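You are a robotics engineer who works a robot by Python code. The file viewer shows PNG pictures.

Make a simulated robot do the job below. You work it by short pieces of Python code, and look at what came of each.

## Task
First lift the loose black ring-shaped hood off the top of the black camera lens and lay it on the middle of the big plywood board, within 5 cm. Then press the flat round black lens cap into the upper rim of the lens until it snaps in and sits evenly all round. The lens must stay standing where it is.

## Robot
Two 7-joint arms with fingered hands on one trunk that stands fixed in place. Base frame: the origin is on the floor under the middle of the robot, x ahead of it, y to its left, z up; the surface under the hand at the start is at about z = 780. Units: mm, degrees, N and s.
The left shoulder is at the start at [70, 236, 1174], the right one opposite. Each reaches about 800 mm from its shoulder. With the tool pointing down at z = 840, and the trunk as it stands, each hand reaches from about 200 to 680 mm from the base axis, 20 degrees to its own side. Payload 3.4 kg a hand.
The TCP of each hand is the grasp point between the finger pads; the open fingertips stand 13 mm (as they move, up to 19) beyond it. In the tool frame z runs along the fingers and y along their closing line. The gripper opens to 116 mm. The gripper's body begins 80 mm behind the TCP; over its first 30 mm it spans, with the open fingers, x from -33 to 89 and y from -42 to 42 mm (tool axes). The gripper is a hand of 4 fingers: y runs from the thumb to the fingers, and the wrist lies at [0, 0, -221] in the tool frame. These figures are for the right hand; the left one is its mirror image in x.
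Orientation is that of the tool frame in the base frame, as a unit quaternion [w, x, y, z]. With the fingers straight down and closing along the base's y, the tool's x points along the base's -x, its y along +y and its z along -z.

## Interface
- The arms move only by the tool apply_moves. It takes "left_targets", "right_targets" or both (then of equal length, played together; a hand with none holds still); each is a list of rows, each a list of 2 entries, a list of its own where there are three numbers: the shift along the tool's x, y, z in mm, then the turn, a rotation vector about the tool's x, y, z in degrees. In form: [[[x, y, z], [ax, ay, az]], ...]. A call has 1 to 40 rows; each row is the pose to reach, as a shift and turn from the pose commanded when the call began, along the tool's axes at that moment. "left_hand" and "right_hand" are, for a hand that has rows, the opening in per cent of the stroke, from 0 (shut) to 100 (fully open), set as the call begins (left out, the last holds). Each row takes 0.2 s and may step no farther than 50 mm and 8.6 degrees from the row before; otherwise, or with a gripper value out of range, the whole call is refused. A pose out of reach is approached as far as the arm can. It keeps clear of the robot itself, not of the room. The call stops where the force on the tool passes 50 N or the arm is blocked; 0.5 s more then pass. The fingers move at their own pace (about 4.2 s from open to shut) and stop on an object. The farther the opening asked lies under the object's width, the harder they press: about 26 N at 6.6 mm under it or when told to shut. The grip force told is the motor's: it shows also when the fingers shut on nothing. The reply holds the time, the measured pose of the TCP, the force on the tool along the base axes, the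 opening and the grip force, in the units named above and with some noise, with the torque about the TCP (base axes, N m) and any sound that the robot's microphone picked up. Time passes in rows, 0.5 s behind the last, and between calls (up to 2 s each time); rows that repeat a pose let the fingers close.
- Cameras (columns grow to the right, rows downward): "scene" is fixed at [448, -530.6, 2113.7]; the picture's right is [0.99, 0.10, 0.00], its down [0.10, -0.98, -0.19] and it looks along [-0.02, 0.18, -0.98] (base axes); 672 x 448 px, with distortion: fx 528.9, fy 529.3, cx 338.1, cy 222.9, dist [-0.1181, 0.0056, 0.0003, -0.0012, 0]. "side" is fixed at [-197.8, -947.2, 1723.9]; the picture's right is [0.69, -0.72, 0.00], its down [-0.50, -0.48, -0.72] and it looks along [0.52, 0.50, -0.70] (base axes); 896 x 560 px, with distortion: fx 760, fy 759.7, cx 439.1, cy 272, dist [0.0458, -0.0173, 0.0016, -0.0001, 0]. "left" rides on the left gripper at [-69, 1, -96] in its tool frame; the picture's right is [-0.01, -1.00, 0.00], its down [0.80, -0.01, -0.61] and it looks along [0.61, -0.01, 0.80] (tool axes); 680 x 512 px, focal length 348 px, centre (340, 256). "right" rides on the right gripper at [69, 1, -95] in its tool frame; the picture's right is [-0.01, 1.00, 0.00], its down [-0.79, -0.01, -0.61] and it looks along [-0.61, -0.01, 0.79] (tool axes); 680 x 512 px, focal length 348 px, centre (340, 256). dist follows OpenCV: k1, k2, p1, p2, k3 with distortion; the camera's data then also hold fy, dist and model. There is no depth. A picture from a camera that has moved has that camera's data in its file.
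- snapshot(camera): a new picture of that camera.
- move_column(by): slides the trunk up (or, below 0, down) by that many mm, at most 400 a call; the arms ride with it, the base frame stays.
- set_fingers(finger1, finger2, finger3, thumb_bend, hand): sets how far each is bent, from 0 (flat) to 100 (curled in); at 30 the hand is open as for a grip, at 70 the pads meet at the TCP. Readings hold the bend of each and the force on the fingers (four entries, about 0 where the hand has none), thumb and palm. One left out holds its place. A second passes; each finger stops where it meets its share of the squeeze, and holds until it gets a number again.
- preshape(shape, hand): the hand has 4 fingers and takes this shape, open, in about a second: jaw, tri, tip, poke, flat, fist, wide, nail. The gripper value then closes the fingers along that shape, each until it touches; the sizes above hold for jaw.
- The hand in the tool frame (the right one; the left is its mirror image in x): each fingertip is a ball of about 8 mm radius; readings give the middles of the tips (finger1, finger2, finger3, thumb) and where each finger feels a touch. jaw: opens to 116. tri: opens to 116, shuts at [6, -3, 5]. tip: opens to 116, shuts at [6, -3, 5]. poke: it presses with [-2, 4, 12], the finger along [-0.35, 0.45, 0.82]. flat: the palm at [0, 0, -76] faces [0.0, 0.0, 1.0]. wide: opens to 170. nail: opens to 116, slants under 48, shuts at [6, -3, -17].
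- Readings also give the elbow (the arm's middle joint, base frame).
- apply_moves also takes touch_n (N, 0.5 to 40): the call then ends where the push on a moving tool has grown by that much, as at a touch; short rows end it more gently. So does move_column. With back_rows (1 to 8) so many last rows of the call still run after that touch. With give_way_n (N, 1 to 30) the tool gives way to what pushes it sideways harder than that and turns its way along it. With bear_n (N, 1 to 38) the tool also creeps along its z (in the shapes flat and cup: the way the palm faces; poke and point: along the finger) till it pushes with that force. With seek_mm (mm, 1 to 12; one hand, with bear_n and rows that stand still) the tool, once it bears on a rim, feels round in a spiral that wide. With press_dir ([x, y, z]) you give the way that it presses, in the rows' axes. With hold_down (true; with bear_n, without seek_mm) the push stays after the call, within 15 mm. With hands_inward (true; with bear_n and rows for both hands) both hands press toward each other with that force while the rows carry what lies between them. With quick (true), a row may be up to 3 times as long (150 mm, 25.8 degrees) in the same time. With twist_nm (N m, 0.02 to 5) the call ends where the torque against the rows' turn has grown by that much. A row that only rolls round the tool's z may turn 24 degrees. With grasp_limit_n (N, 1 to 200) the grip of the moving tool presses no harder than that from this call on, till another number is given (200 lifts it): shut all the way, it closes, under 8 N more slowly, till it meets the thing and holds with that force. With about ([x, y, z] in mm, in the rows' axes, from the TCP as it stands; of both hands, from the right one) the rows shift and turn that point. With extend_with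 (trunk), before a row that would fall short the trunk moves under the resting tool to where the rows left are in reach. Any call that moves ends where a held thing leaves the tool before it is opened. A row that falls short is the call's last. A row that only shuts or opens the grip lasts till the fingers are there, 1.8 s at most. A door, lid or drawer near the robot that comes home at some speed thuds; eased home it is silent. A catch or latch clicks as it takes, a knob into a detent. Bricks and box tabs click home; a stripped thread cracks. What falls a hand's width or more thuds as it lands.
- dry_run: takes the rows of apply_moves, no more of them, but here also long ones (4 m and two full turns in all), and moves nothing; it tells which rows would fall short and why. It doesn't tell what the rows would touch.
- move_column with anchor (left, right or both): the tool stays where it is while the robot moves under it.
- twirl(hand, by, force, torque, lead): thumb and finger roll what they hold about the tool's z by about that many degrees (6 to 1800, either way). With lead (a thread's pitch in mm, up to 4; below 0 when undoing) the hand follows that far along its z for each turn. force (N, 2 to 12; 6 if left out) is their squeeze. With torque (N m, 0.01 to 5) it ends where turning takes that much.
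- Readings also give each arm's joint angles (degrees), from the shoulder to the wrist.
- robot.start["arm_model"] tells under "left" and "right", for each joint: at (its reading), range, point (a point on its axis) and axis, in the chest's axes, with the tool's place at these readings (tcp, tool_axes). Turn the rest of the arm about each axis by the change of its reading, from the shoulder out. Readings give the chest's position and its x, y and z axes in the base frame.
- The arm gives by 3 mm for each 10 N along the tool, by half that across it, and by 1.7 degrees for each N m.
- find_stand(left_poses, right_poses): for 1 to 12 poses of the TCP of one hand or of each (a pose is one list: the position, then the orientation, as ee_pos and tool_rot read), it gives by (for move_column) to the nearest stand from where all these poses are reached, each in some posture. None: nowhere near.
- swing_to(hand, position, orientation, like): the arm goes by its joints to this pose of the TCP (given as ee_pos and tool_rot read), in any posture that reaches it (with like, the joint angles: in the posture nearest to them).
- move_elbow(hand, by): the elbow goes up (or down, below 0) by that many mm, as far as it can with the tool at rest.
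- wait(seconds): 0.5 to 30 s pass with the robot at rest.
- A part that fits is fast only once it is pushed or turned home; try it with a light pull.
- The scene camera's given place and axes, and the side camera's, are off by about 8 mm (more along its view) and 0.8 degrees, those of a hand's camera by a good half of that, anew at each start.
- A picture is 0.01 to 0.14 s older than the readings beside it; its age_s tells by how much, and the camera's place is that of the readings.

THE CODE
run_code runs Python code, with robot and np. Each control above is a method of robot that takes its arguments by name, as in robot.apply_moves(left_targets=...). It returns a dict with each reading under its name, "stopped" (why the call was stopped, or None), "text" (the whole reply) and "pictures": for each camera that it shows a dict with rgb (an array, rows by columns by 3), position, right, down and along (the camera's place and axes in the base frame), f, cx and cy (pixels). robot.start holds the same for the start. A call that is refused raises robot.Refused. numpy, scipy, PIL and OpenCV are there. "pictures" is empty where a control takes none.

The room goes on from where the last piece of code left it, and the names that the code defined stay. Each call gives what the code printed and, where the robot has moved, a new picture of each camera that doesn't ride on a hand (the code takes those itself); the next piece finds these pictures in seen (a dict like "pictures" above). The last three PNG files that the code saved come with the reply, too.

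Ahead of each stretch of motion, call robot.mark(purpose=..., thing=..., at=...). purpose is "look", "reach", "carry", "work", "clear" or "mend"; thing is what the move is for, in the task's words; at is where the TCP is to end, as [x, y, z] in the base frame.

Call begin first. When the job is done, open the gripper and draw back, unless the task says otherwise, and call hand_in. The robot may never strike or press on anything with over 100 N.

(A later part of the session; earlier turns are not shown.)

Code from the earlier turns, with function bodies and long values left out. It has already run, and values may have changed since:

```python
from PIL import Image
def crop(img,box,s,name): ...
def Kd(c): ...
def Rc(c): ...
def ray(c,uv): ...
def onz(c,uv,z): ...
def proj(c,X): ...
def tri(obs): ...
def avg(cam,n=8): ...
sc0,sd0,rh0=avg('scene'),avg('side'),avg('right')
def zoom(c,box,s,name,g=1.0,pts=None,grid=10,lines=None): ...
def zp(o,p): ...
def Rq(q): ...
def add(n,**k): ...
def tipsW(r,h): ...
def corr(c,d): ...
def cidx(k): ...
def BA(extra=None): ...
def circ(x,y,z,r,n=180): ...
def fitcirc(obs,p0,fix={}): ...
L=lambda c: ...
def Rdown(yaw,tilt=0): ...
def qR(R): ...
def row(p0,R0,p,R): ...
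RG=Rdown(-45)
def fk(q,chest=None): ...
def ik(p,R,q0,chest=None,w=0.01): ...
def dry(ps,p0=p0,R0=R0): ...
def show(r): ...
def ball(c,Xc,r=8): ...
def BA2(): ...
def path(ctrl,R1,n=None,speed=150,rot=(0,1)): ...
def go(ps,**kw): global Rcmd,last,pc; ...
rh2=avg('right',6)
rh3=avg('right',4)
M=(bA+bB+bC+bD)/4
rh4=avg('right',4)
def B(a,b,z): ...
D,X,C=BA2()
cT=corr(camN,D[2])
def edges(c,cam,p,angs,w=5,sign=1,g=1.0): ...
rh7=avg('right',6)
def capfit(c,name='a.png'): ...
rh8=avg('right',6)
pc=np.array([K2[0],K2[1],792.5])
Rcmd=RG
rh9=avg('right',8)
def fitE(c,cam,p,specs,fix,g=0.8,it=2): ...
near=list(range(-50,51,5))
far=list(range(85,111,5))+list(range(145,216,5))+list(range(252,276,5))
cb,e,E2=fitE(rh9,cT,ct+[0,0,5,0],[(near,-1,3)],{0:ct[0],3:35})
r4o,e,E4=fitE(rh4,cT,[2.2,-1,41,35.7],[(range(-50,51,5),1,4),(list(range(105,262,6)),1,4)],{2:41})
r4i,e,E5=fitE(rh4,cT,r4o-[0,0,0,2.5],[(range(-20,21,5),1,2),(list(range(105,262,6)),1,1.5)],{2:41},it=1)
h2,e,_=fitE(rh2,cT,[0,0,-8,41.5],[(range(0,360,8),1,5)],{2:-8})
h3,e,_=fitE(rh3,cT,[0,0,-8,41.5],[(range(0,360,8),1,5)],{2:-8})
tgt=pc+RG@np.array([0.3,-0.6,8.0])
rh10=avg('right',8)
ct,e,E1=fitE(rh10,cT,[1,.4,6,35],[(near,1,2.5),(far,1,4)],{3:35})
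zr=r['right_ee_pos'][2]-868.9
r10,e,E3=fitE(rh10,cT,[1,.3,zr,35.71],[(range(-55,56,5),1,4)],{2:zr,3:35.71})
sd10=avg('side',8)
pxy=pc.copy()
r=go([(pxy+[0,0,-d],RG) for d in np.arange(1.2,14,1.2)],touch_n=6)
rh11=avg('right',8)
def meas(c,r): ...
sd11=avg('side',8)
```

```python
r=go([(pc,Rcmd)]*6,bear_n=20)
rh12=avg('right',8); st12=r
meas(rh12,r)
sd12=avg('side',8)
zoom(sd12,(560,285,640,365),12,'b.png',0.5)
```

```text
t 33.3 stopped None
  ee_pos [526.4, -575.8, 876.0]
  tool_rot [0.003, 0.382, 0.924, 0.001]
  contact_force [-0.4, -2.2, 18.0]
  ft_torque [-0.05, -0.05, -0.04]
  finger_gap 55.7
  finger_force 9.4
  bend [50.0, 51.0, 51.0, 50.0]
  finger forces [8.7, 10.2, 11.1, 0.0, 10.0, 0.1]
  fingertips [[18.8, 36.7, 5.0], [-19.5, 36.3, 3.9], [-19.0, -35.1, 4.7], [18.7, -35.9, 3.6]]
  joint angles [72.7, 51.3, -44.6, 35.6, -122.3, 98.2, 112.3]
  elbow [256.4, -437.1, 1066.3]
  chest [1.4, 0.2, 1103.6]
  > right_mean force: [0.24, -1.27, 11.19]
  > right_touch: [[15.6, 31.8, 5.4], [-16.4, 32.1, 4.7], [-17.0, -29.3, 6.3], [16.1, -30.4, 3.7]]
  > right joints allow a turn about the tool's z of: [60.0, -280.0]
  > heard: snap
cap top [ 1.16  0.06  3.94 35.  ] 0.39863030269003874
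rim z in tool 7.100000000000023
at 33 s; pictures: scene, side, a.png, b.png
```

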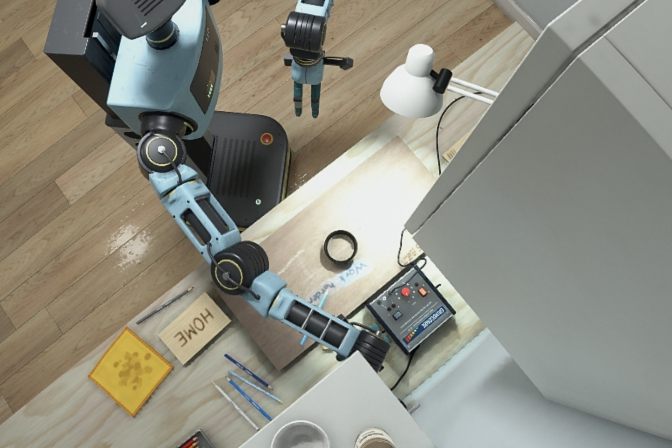

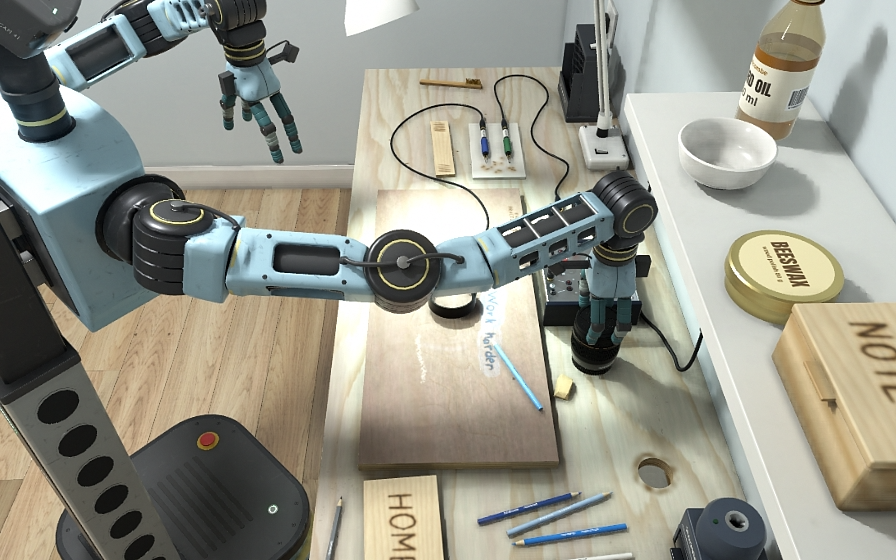

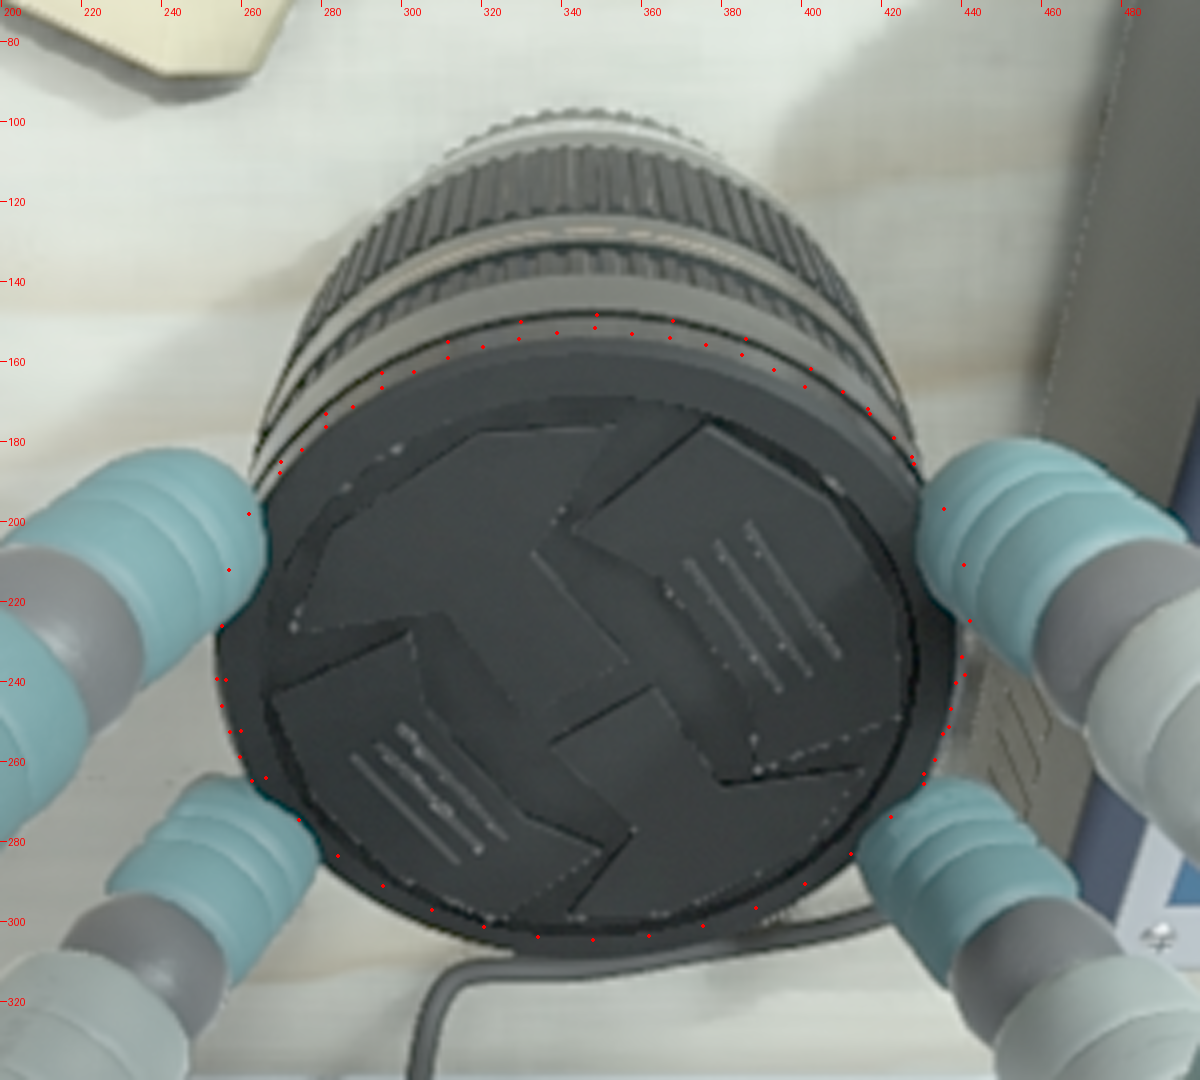

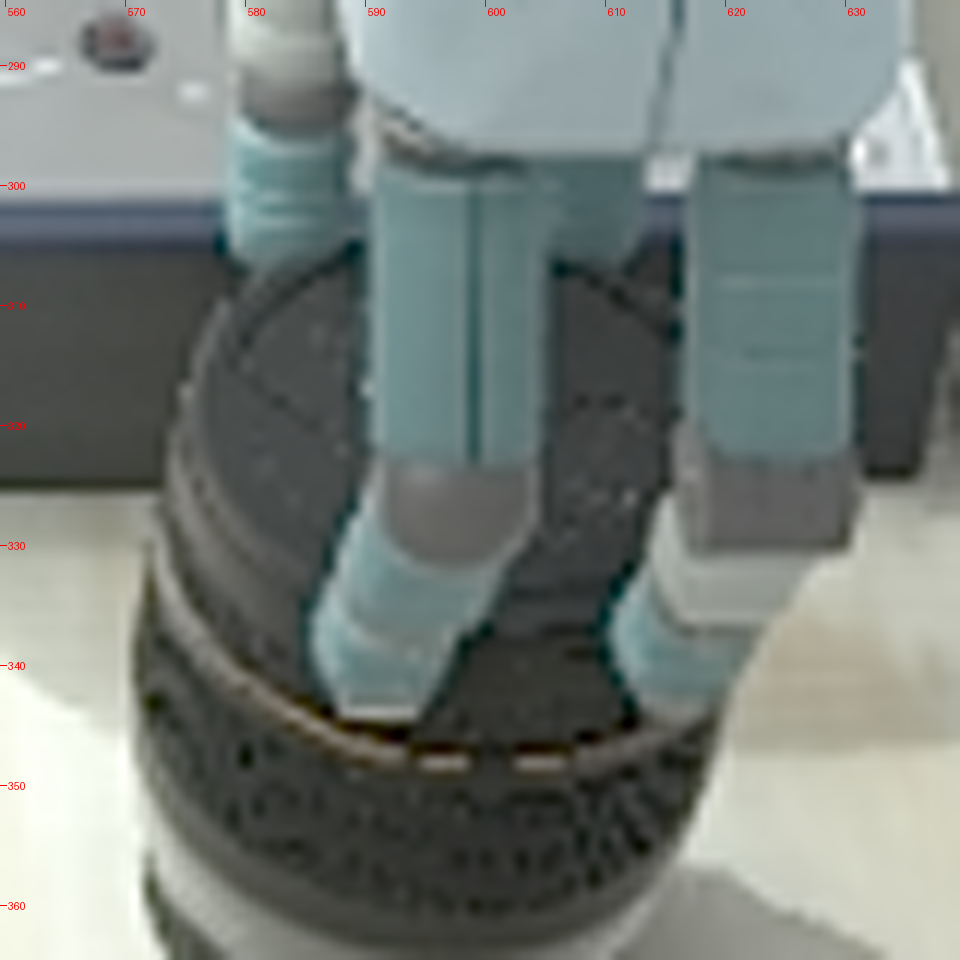

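```python
b=pc.copy()
r=go([(b+[0,0,d],Rcmd) for d in [3,6,8,8,8,8]])
rh13=avg('right',8); st13=r
zoom(rh13,(200,70,500,340),4,'a.png',0.45,grid=20)
sd13=avg('side',8)
zoom(sd13,(560,295,640,385),11,'b.png',0.5)
```

```text
t 34.6 stopped None
  ee_pos [526.8, -576.3, 878.8]
  tool_rot [0.0, 0.382, 0.924, -0.001]
  contact_force [-1.4, 0.1, 3.8]
  ft_torque [-0.02, 0.0, 0.01]
  finger_gap 55.7
  finger_force 9.2
  bend [50.0, 51.0, 51.0, 50.0]
  finger forces [8.6, 8.5, 8.6, 0.0, 9.6, 0.0]
  fingertips [[18.8, 36.7, 5.0], [-19.5, 36.3, 3.9], [-19.0, -35.1, 4.7], [18.7, -35.9, 3.6]]
  joint angles [73.0, 51.4, -44.7, 35.8, -122.3, 98.9, 112.4]
  elbow [254.3, -437.7, 1069.4]
  chest [1.9, -1.3, 1103.6]
  > right_mean force: [-0.8, -0.33, 5.23]
  > right_touch: [[16.0, 32.0, 5.6], [-16.3, 32.0, 5.3], [-15.1, -29.9, 4.6], [16.3, -30.8, 4.6]]
  > right joints allow a turn about the tool's z of: [60.0, -280.0]
at 35 s; pictures: scene, side, a.png, b.png
```

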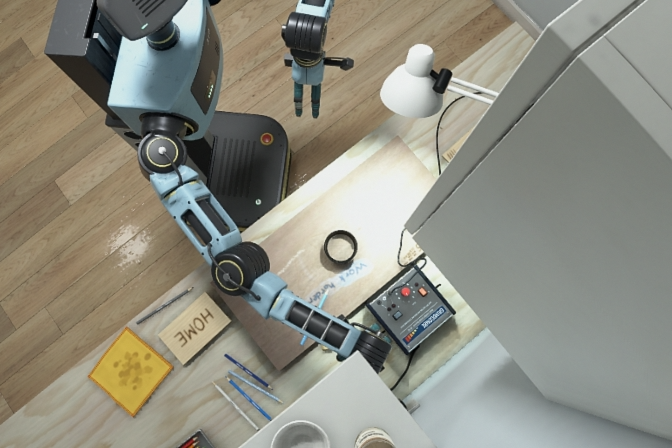

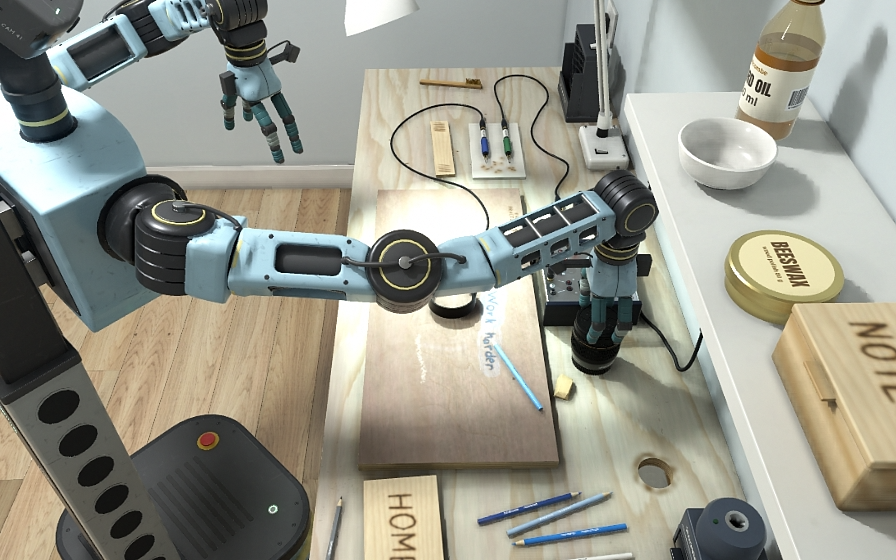

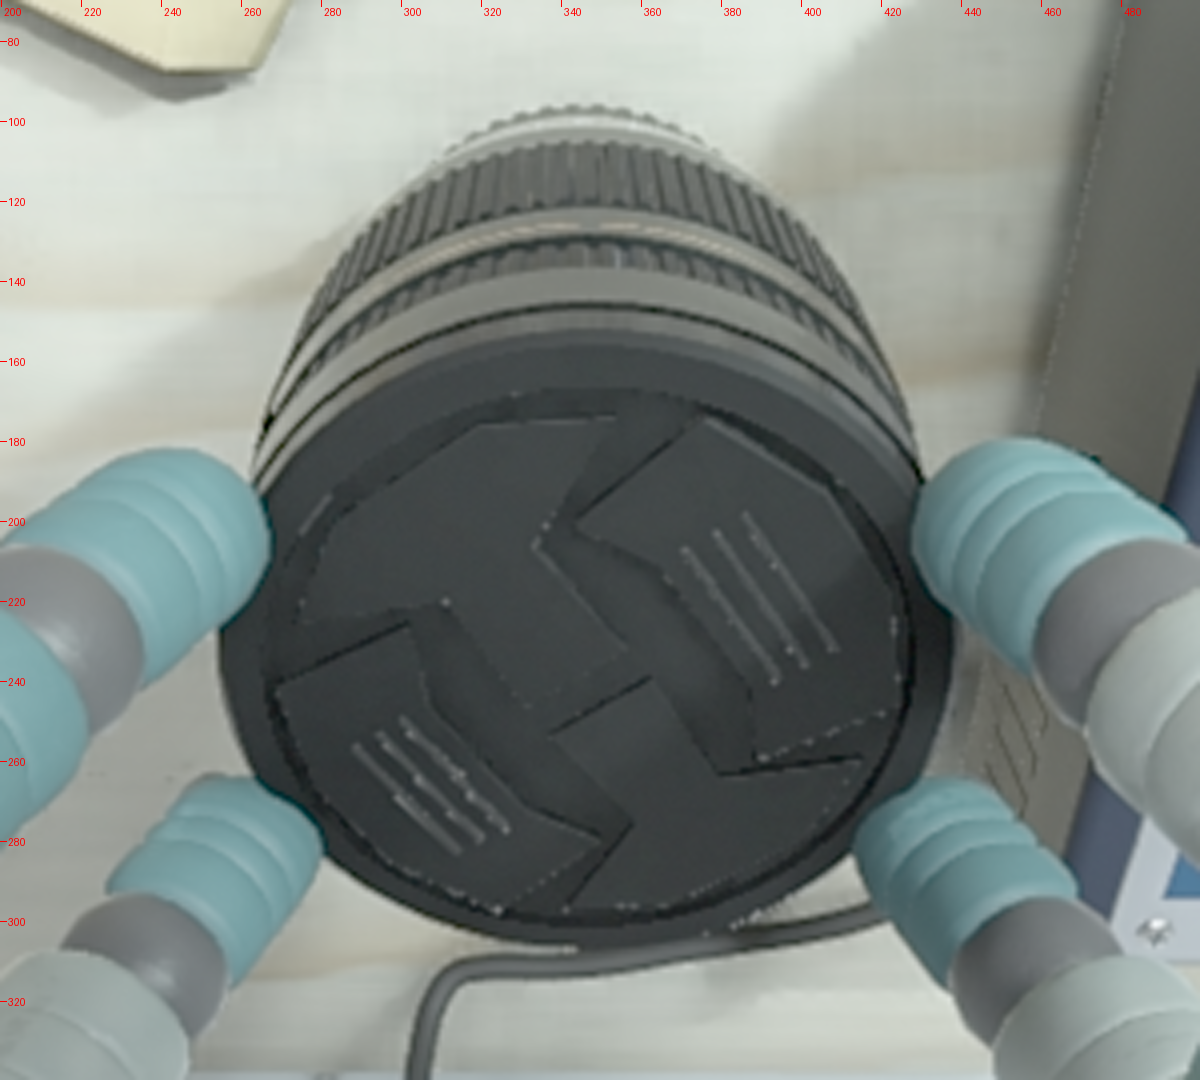

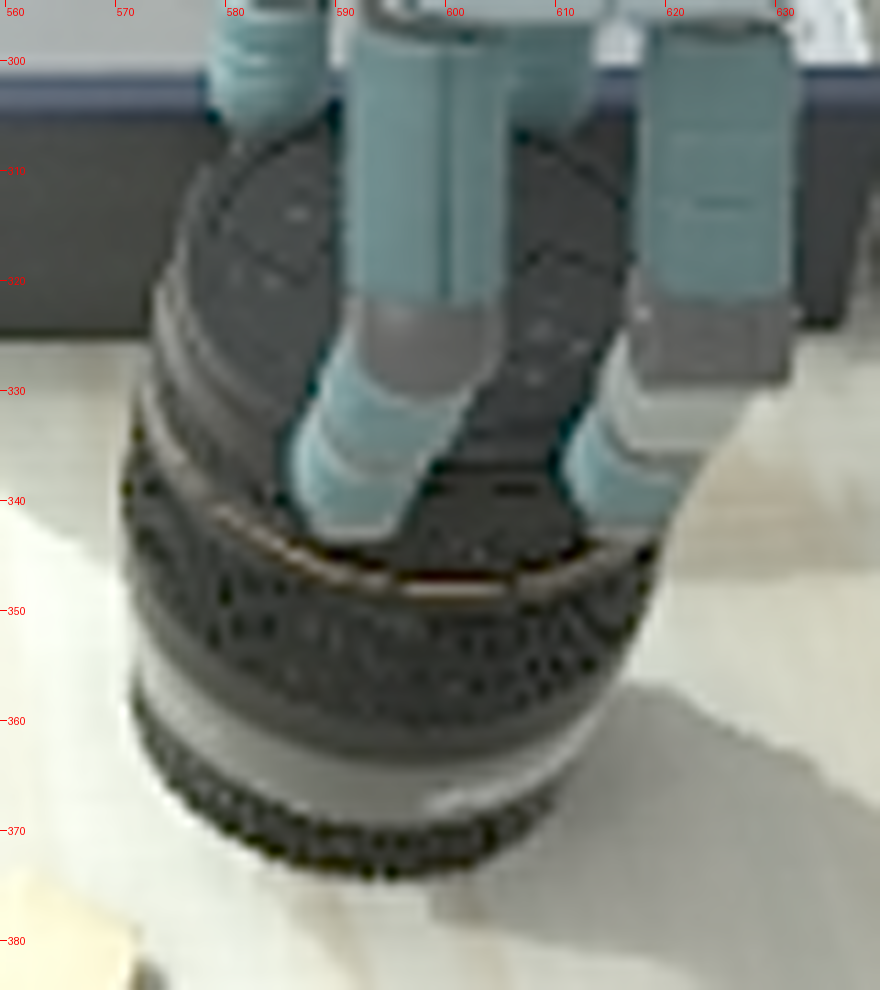

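```python
b=pc.copy()
r=go([(b+[0,0,d],Rcmd) for d in [2,3.5,3.5,3.5,3.5]])
rh14=avg('right',8); st14=r
zoom(rh14,(200,70,500,340),4,'a.png',0.45,grid=20)
sd14=avg('side',8)
zoom(sd14,(560,295,640,385),11,'b.png',0.5)
```

```text
t 35.7 stopped None
  ee_pos [527.4, -576.6, 878.7]
  tool_rot [-0.001, 0.382, 0.924, 0.0]
  contact_force [-0.1, 0.5, -1.0]
  ft_torque [-0.01, 0.0, 0.0]
  finger_gap 55.4
  finger_force 9.2
  bend [50.0, 51.0, 52.0, 50.0]
  finger forces [7.1, 6.8, 7.5, 0.0, 7.2, 0.0]
  fingertips [[18.8, 36.7, 5.0], [-19.5, 36.3, 3.9], [-19.0, -35.1, 4.7], [19.1, -35.1, 4.3]]
  joint angles [73.0, 51.6, -44.7, 36.4, -122.2, 99.3, 112.7]
  elbow [254.4, -440.8, 1070.9]
  chest [3.7, -2.2, 1102.5]
  > right_mean force: [-0.27, -0.1, 0.01]
  > right_touch: [[16.4, 32.1, 6.0], [-15.5, 31.5, 5.3], [-16.8, -29.9, 6.2], [15.9, -30.7, 5.4]]
  > right joints allow a turn about the tool's z of: [60.0, -280.0]
at 36 s; pictures: scene, side, a.png, b.png
```

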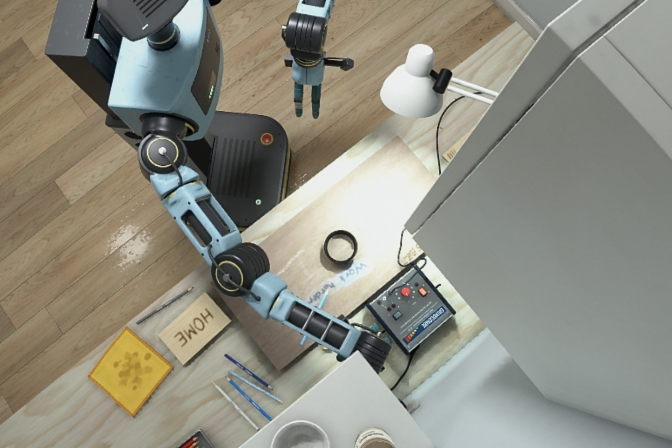

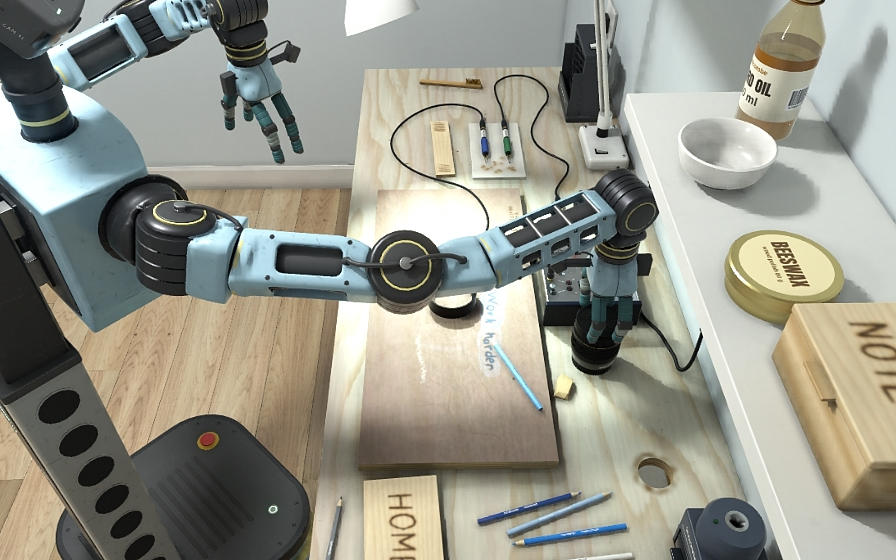

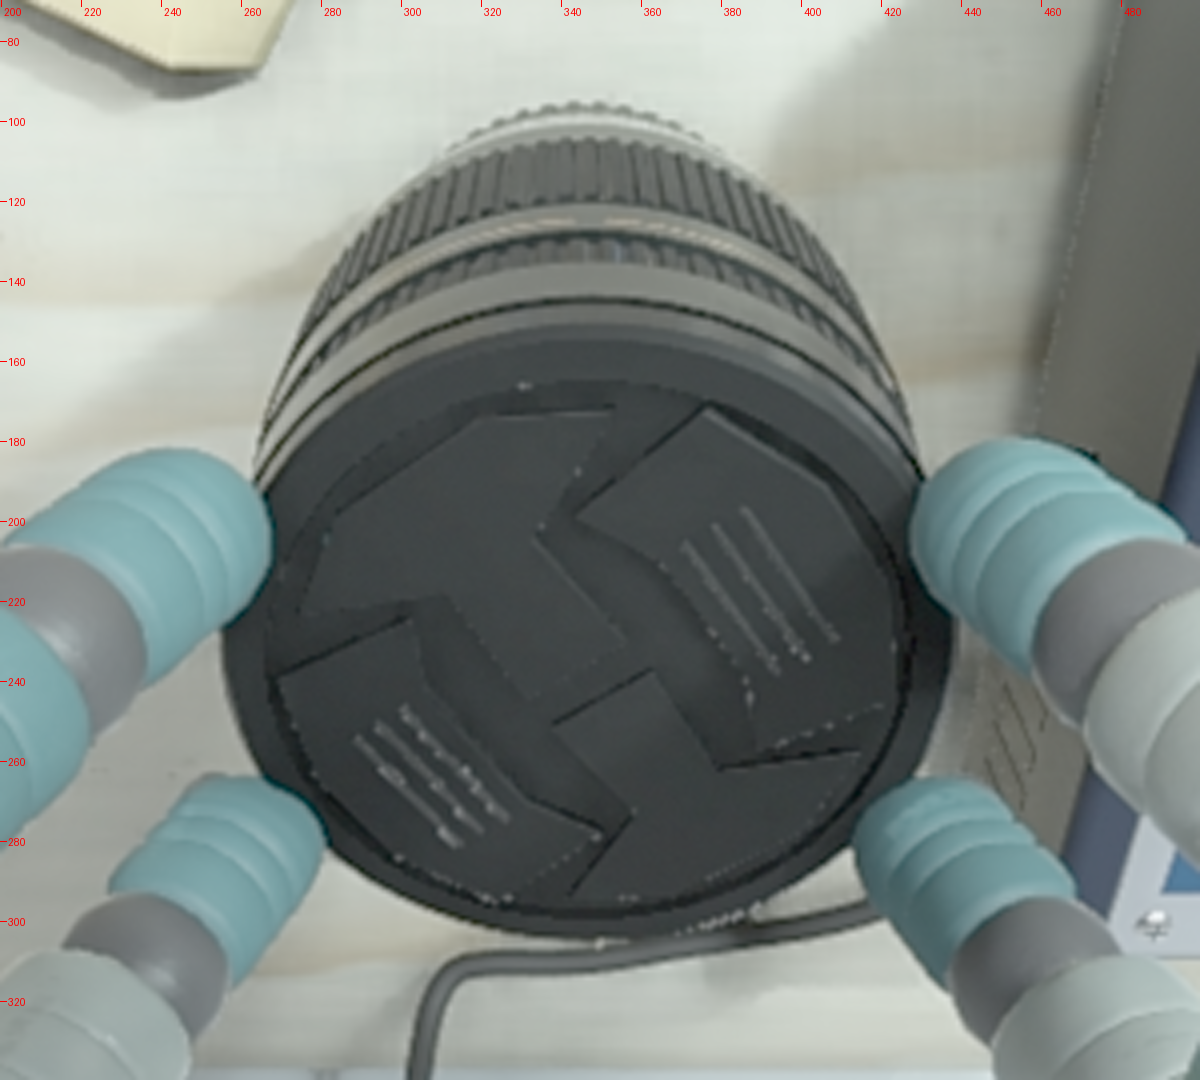

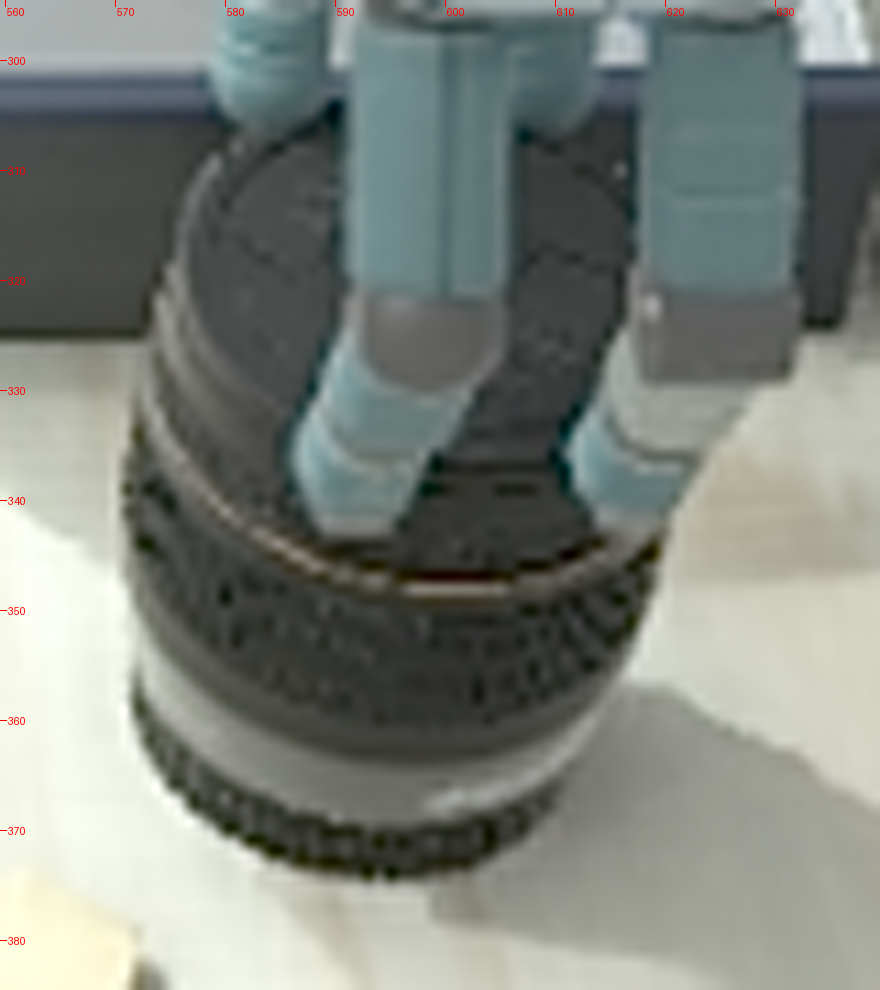

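```python
b=pc.copy()
r=go([(b+[0,0,d],Rcmd) for d in [1.5,1.5,1.5,1.5]])
rh15=avg('right',8); st15=r
zoom(rh15,(200,70,500,340),4,'a.png',0.45,grid=20)
sd15=avg('side',8)
zoom(sd15,(560,295,640,385),11,'b.png',0.5)
```

```text
t 36.6 stopped None
  ee_pos [528.5, -577.2, 879.1]
  tool_rot [-0.001, 0.382, 0.924, 0.0]
  contact_force [-0.4, 0.2, -2.9]
  ft_torque [0.0, -0.04, 0.02]
  finger_gap 54.8
  finger_force 9.3
  bend [50.0, 51.0, 52.0, 50.0]
  finger forces [5.8, 6.5, 6.9, 0.0, 6.1, 0.1]
  fingertips [[18.8, 36.7, 5.0], [-19.5, 36.3, 3.9], [-19.0, -35.1, 4.7], [19.1, -35.1, 4.3]]
  joint angles [73.2, 51.7, -44.7, 36.4, -122.2, 99.4, 112.6]
  elbow [253.4, -435.3, 1068.2]
  chest [4.0, -2.5, 1102.5]
  > right_mean force: [0.1, -0.27, -2.66]
  > right_touch: [[15.7, 31.5, 7.2], [-16.2, 32.4, 6.9], [-15.8, -30.4, 6.0], [15.4, -31.3, 7.1]]
  > right joints allow a turn about the tool's z of: [60.0, -280.0]
at 37 s; pictures: scene, side, a.png, b.png
```

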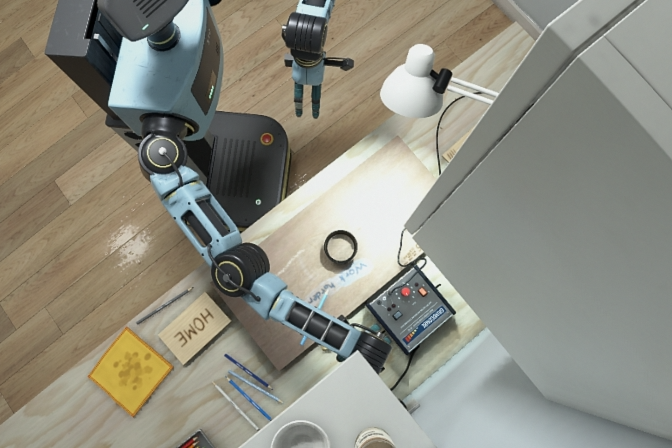

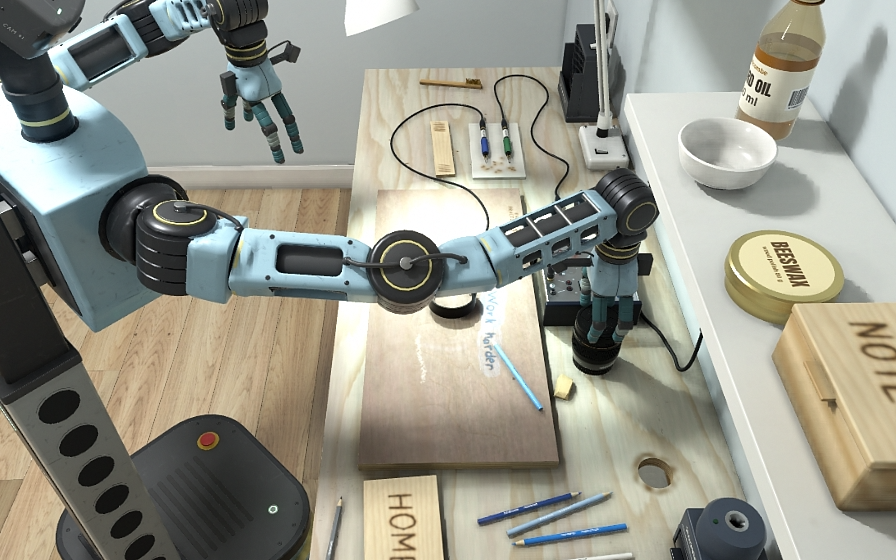

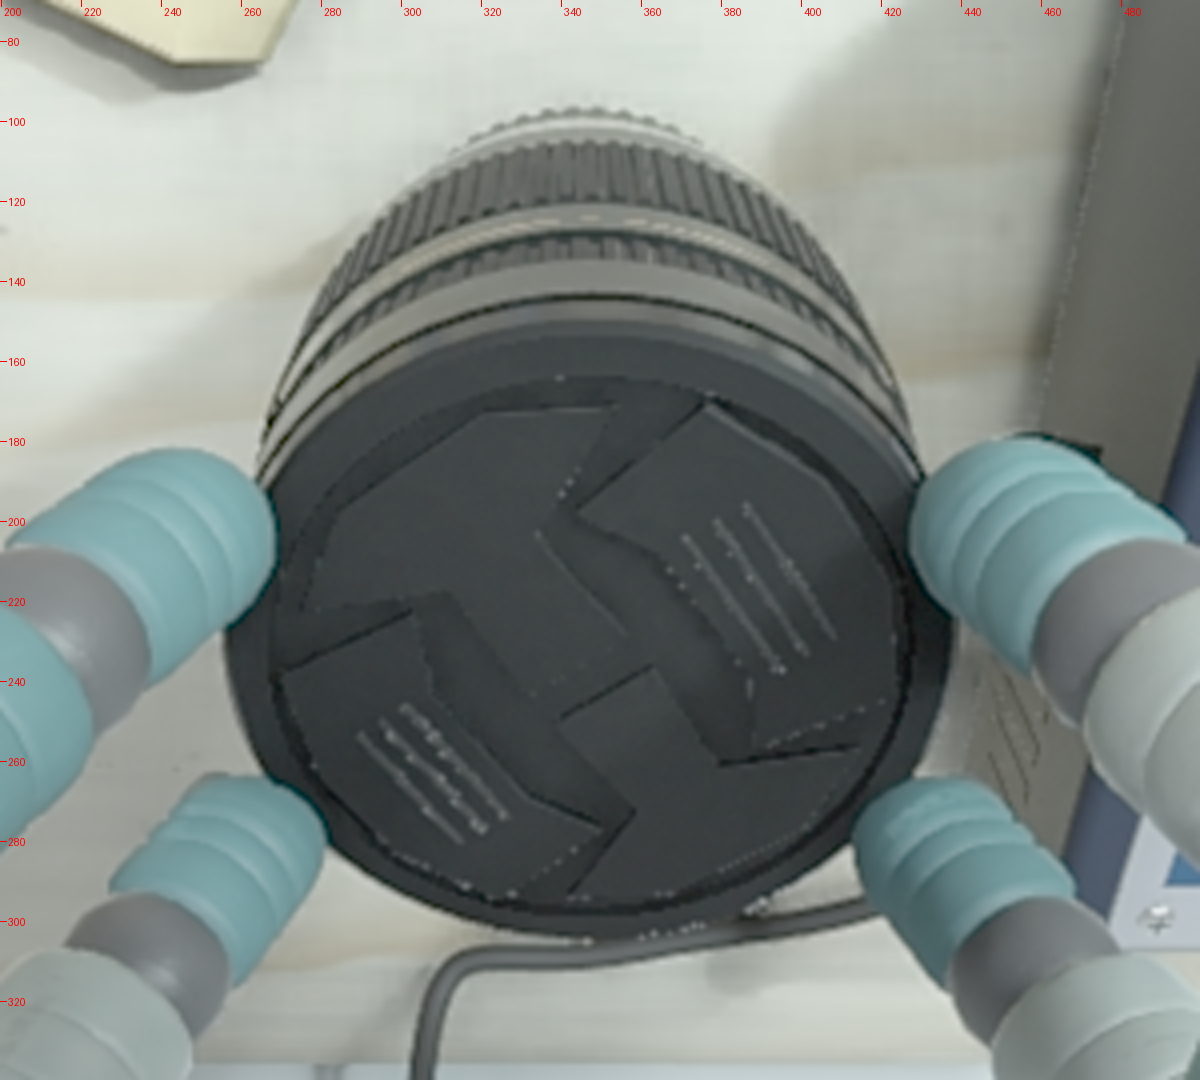

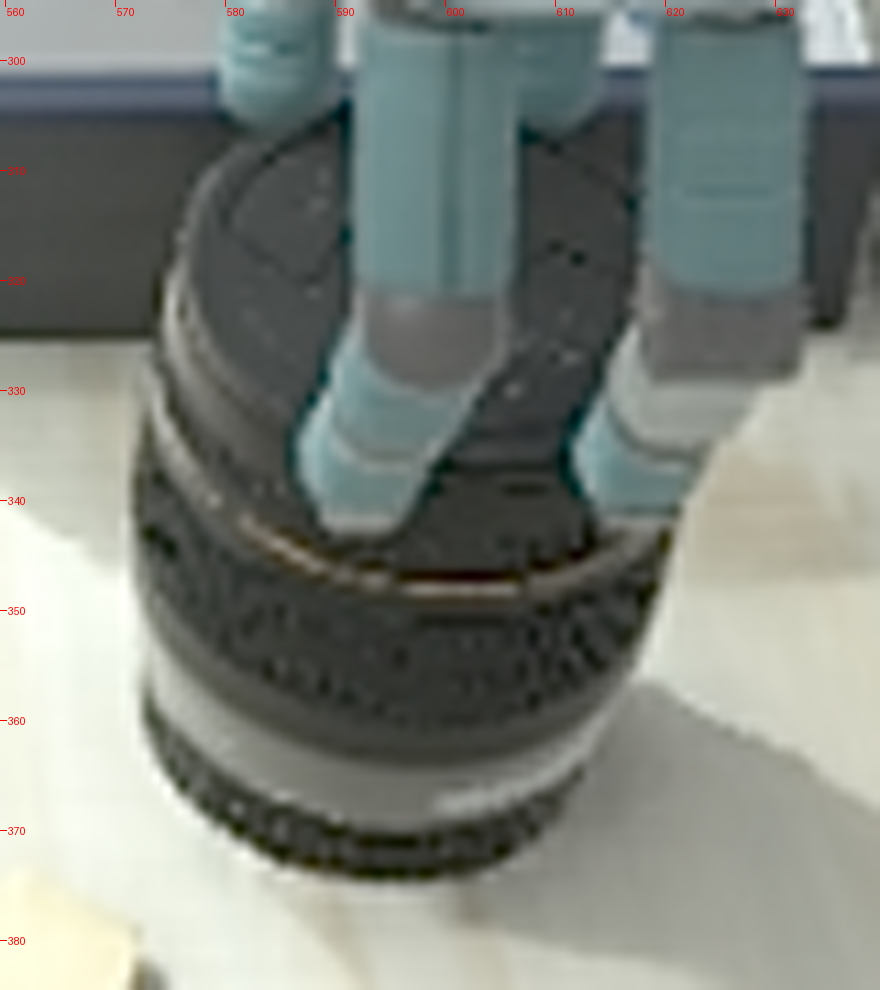

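```python
robot.mark(purpose='clear',thing='the flat round black lens cap',at=[445,-494,940])
b=pc.copy()
r=go([(b+[0,0,-2.0],Rcmd)])
pc=np.array(r['right_ee_pos']); Rcmd=RG
r=go([(pc.copy(),RG)]*3+path([[pc[0],pc[1],925],[445,-494,940]],RG,speed=120),right_hand=100)
rh16=avg('right',10); st16=r
zoom(rh16,(270,190,430,350),6,'a.png',0.45,grid=20)
sd16=avg('side',10); sc16=avg('scene',8)
zoom(sd16,(560,295,640,385),11,'b.png',0.5)
```

```text
t 37.5 stopped None
  ee_pos [527.2, -576.2, 879.1]
  tool_rot [-0.001, 0.382, 0.924, 0.0]
  contact_force [0.5, -1.4, 1.1]
  ft_torque [-0.03, -0.02, 0.0]
  finger_gap 54.8
  finger_force 8.8
  bend [50.0, 51.0, 52.0, 50.0]
  finger forces [7.2, 8.4, 8.1, 0.1, 7.8, 0.1]
  fingertips [[18.8, 36.7, 5.0], [-19.5, 36.3, 3.9], [-19.0, -35.1, 4.7], [19.1, -35.1, 4.3]]
  joint angles [73.0, 51.8, -44.6, 36.4, -122.1, 99.2, 112.6]
  elbow [250.5, -437.0, 1071.1]
  chest [3.7, -2.2, 1102.6]
  > right_touch: [[16.2, 32.3, 6.5], [-16.4, 31.7, 6.4], [-16.7, -29.7, 6.0], [16.5, -30.7, 6.3]]
  > right joints allow a turn about the tool's z of: [60.0, -280.0]
t 41.6 stopped None
  ee_pos [445.4, -493.5, 939.3]
  tool_rot [-0.001, 0.382, 0.924, 0.0]
  contact_force [0.7, 0.3, -1.2]
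  ft_torque [-0.01, 0.03, 0.01]
  finger_gap 115.9
  finger_force 0.1
  bend [30.0, 29.0, 30.0, 23.0]
  finger forces [0.0, 0.0, 0.1, 0.0, 0.0, 0.1]
  fingertips [[19.2, 65.2, 5.5], [-18.5, 66.8, 5.0], [-19.0, -66.9, 4.0], [19.3, -65.1, 4.5]]
  joint angles [53.0, 75.5, -34.8, 87.9, -99.9, 108.5, 141.3]
  elbow [149.1, -499.0, 1066.5]
  chest [3.3, -2.1, 1102.5]
  > right joints allow a turn about the tool's z of: [30.0, -310.0]
at 42 s; pictures: scene, side, a.png, b.png
```

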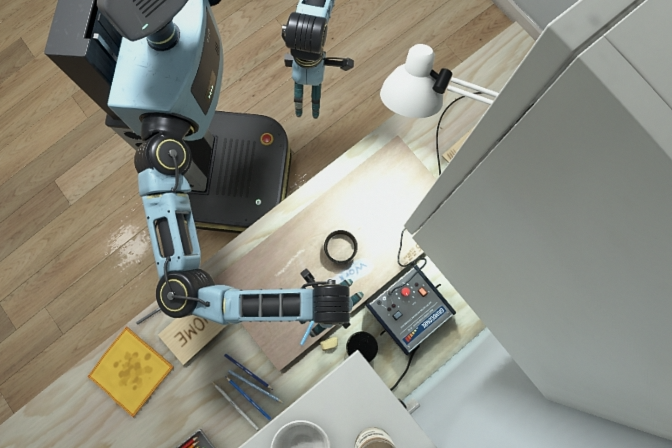

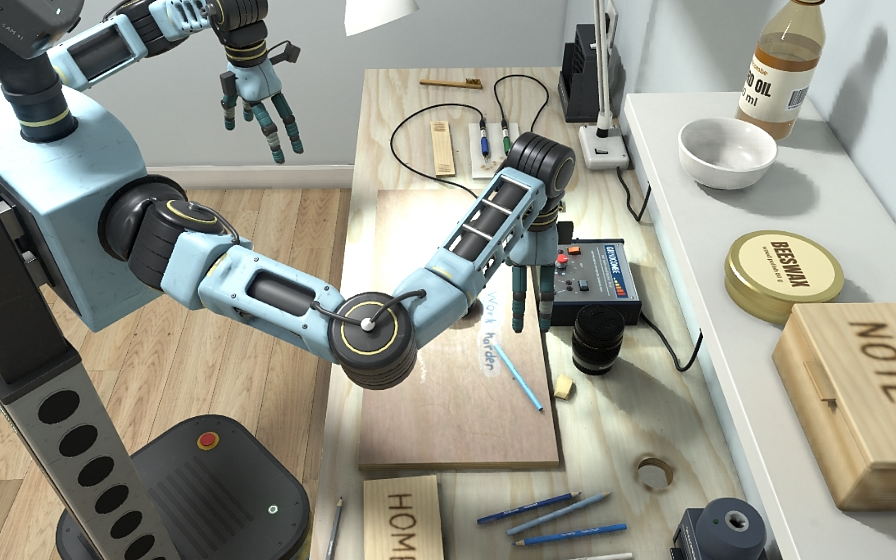

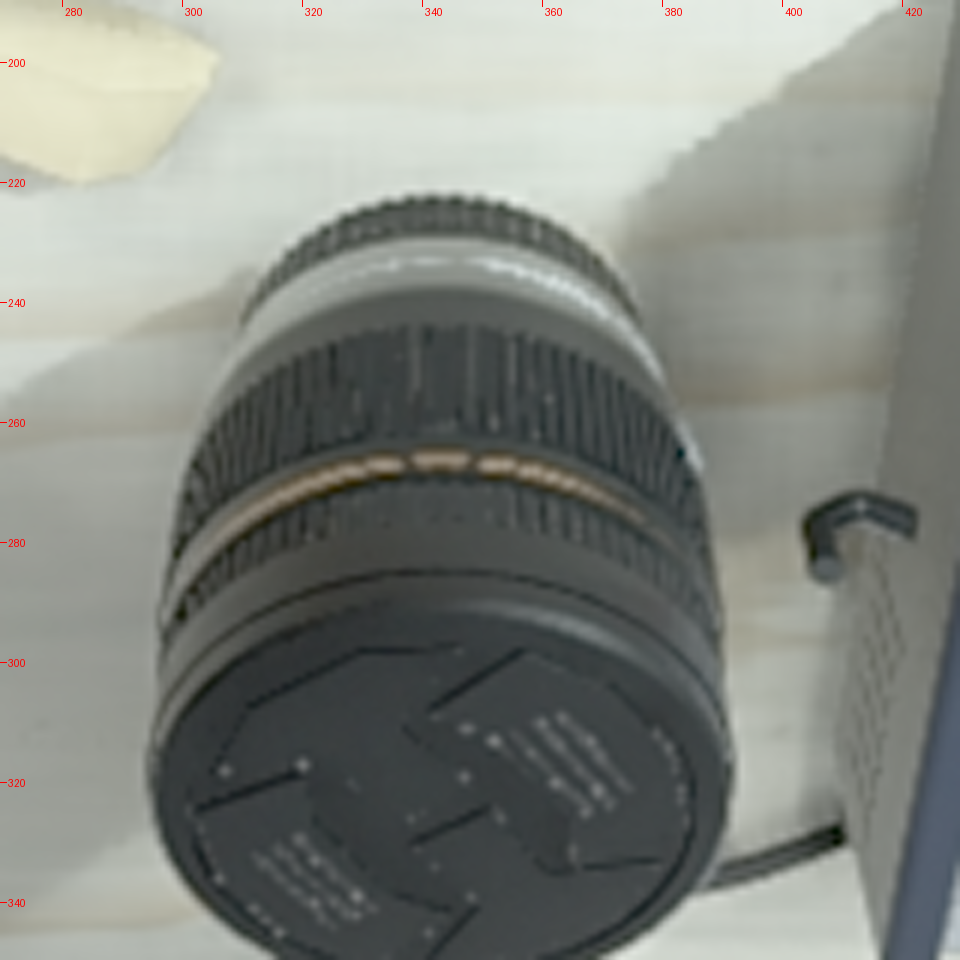

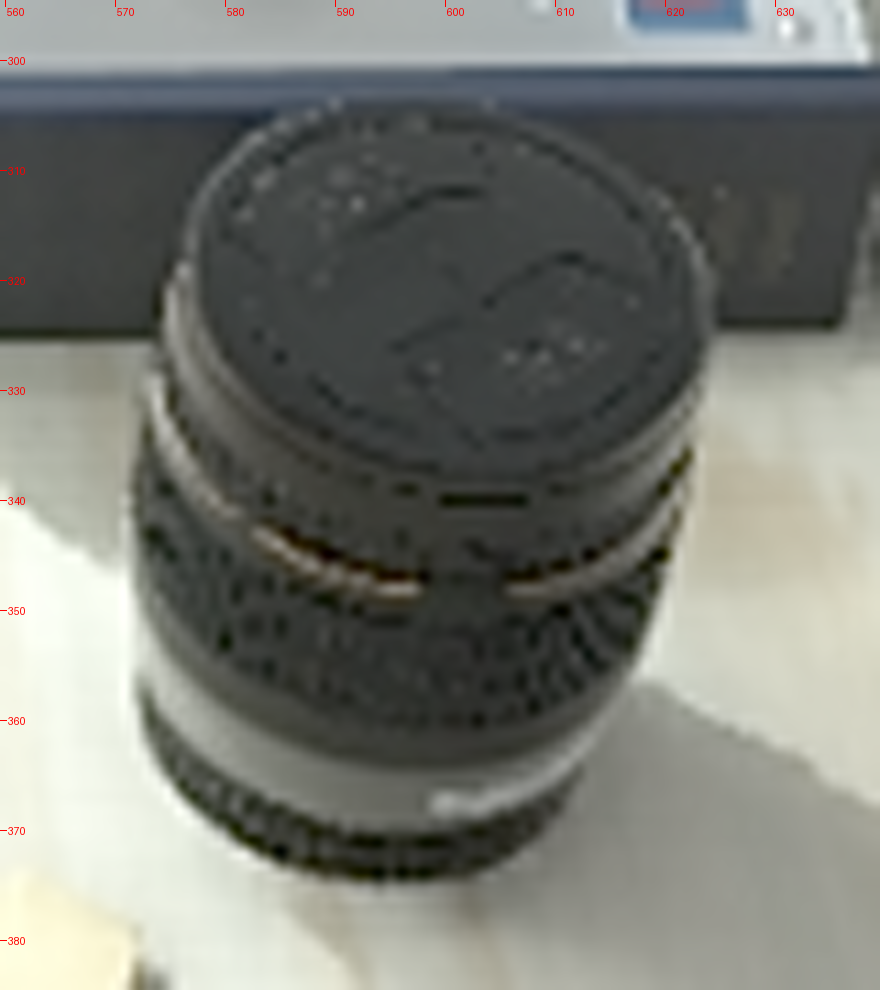

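```python
h,e,E=fitE(sc16,C['sc'],[M[0],M[1],824,41.5],[(range(0,360,15),1,3)],{2:824}); print('hood',h,'off the middle',np.linalg.norm(h[:2]-M[:2]))
for nm,c in [('start',sd0),('end',sd16)]:
    print(nm,'lens foot',fitE(c,C['sd'],[526,-575,780,31],[(range(150,281,8),1,3)],{2:780,3:31})[:2])
c16=corr(rh16,D[2])
t,e,E=fitE(rh16,c16,[526,-575.5,873,35],[(range(-130,41,8),1,4)],{2:873}); print('cap top',t,e)
zoom(rh16,(280,250,410,370),8,'a.png',0.45,grid=20,pts=proj(c16,circ(*t,48)))
Image.fromarray(np.vstack([sd0['rgb'][40:560,330:896],sd16['rgb'][40:560,330:896]])).save('b.png')
```

```text
hood [ 451.4  -339.02  824.     41.9 ] off the middle 1.2745620044813386
start lens foot (array([ 526.08, -576.11,  780.  ,   31.  ]), np.float64(0.30279376488491216))
end lens foot (array([ 526.41, -576.56,  780.  ,   31.  ]), np.float64(0.31773510544102856))
cap top [ 526.57 -578.06  873.     34.8 ] 0.32487990358833413
at 42 s; pictures: a.png, b.png
```

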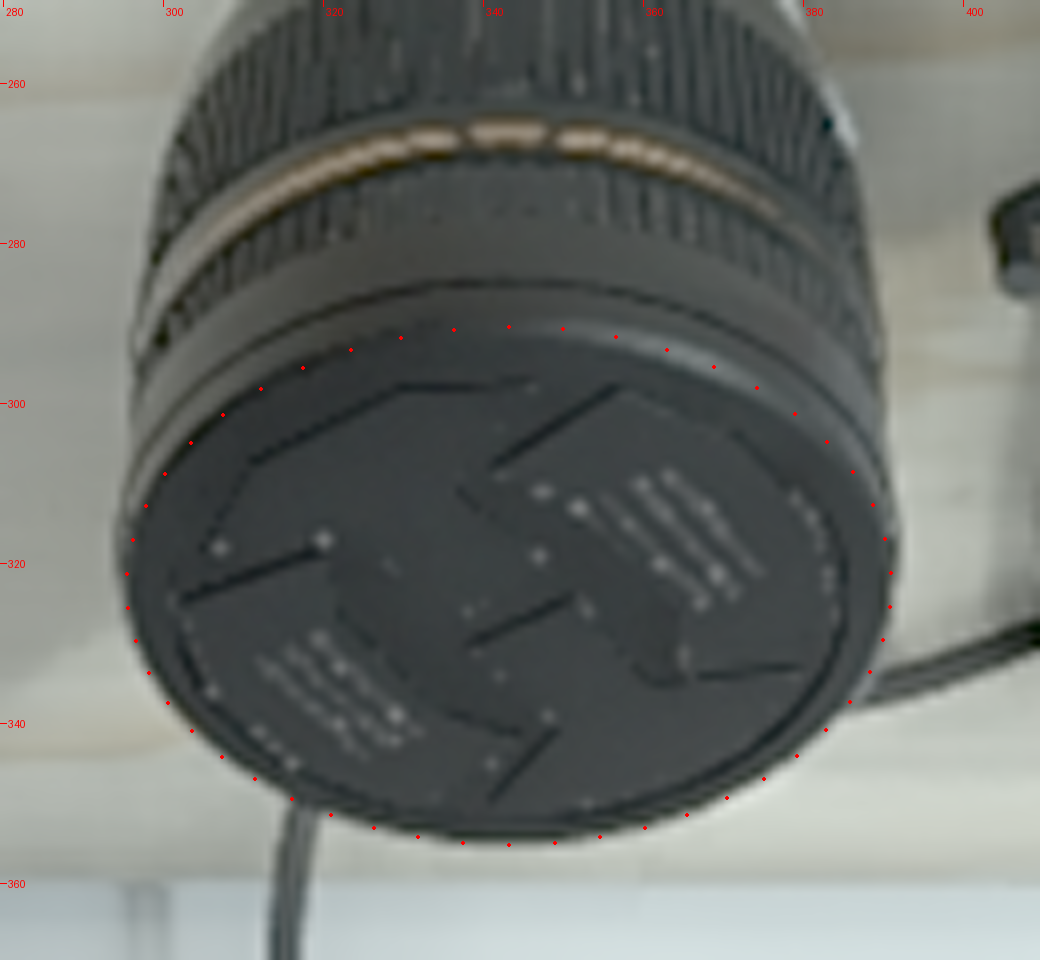

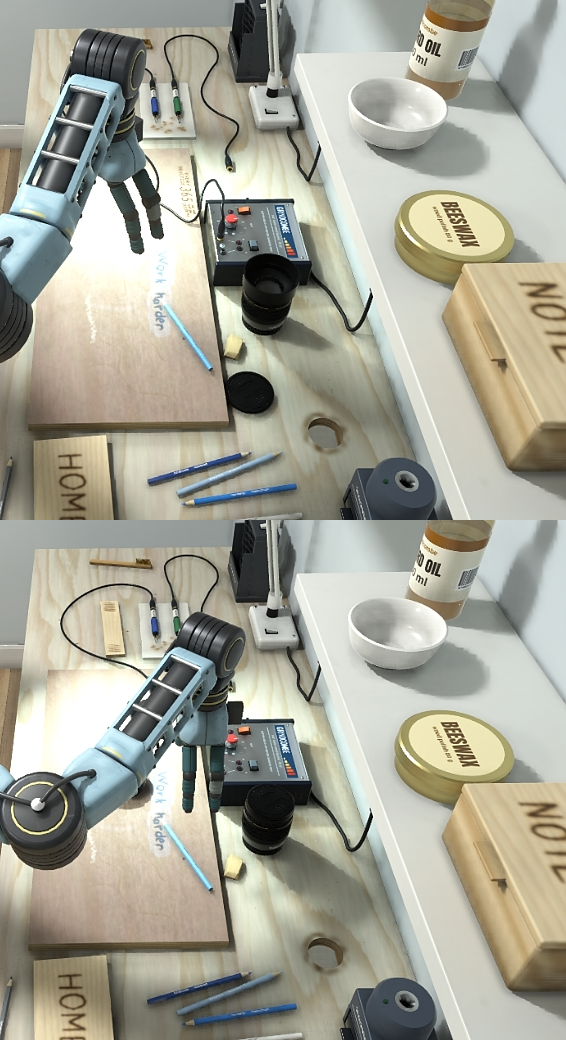

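Request:
hand_in()

```text
Handed in.
```

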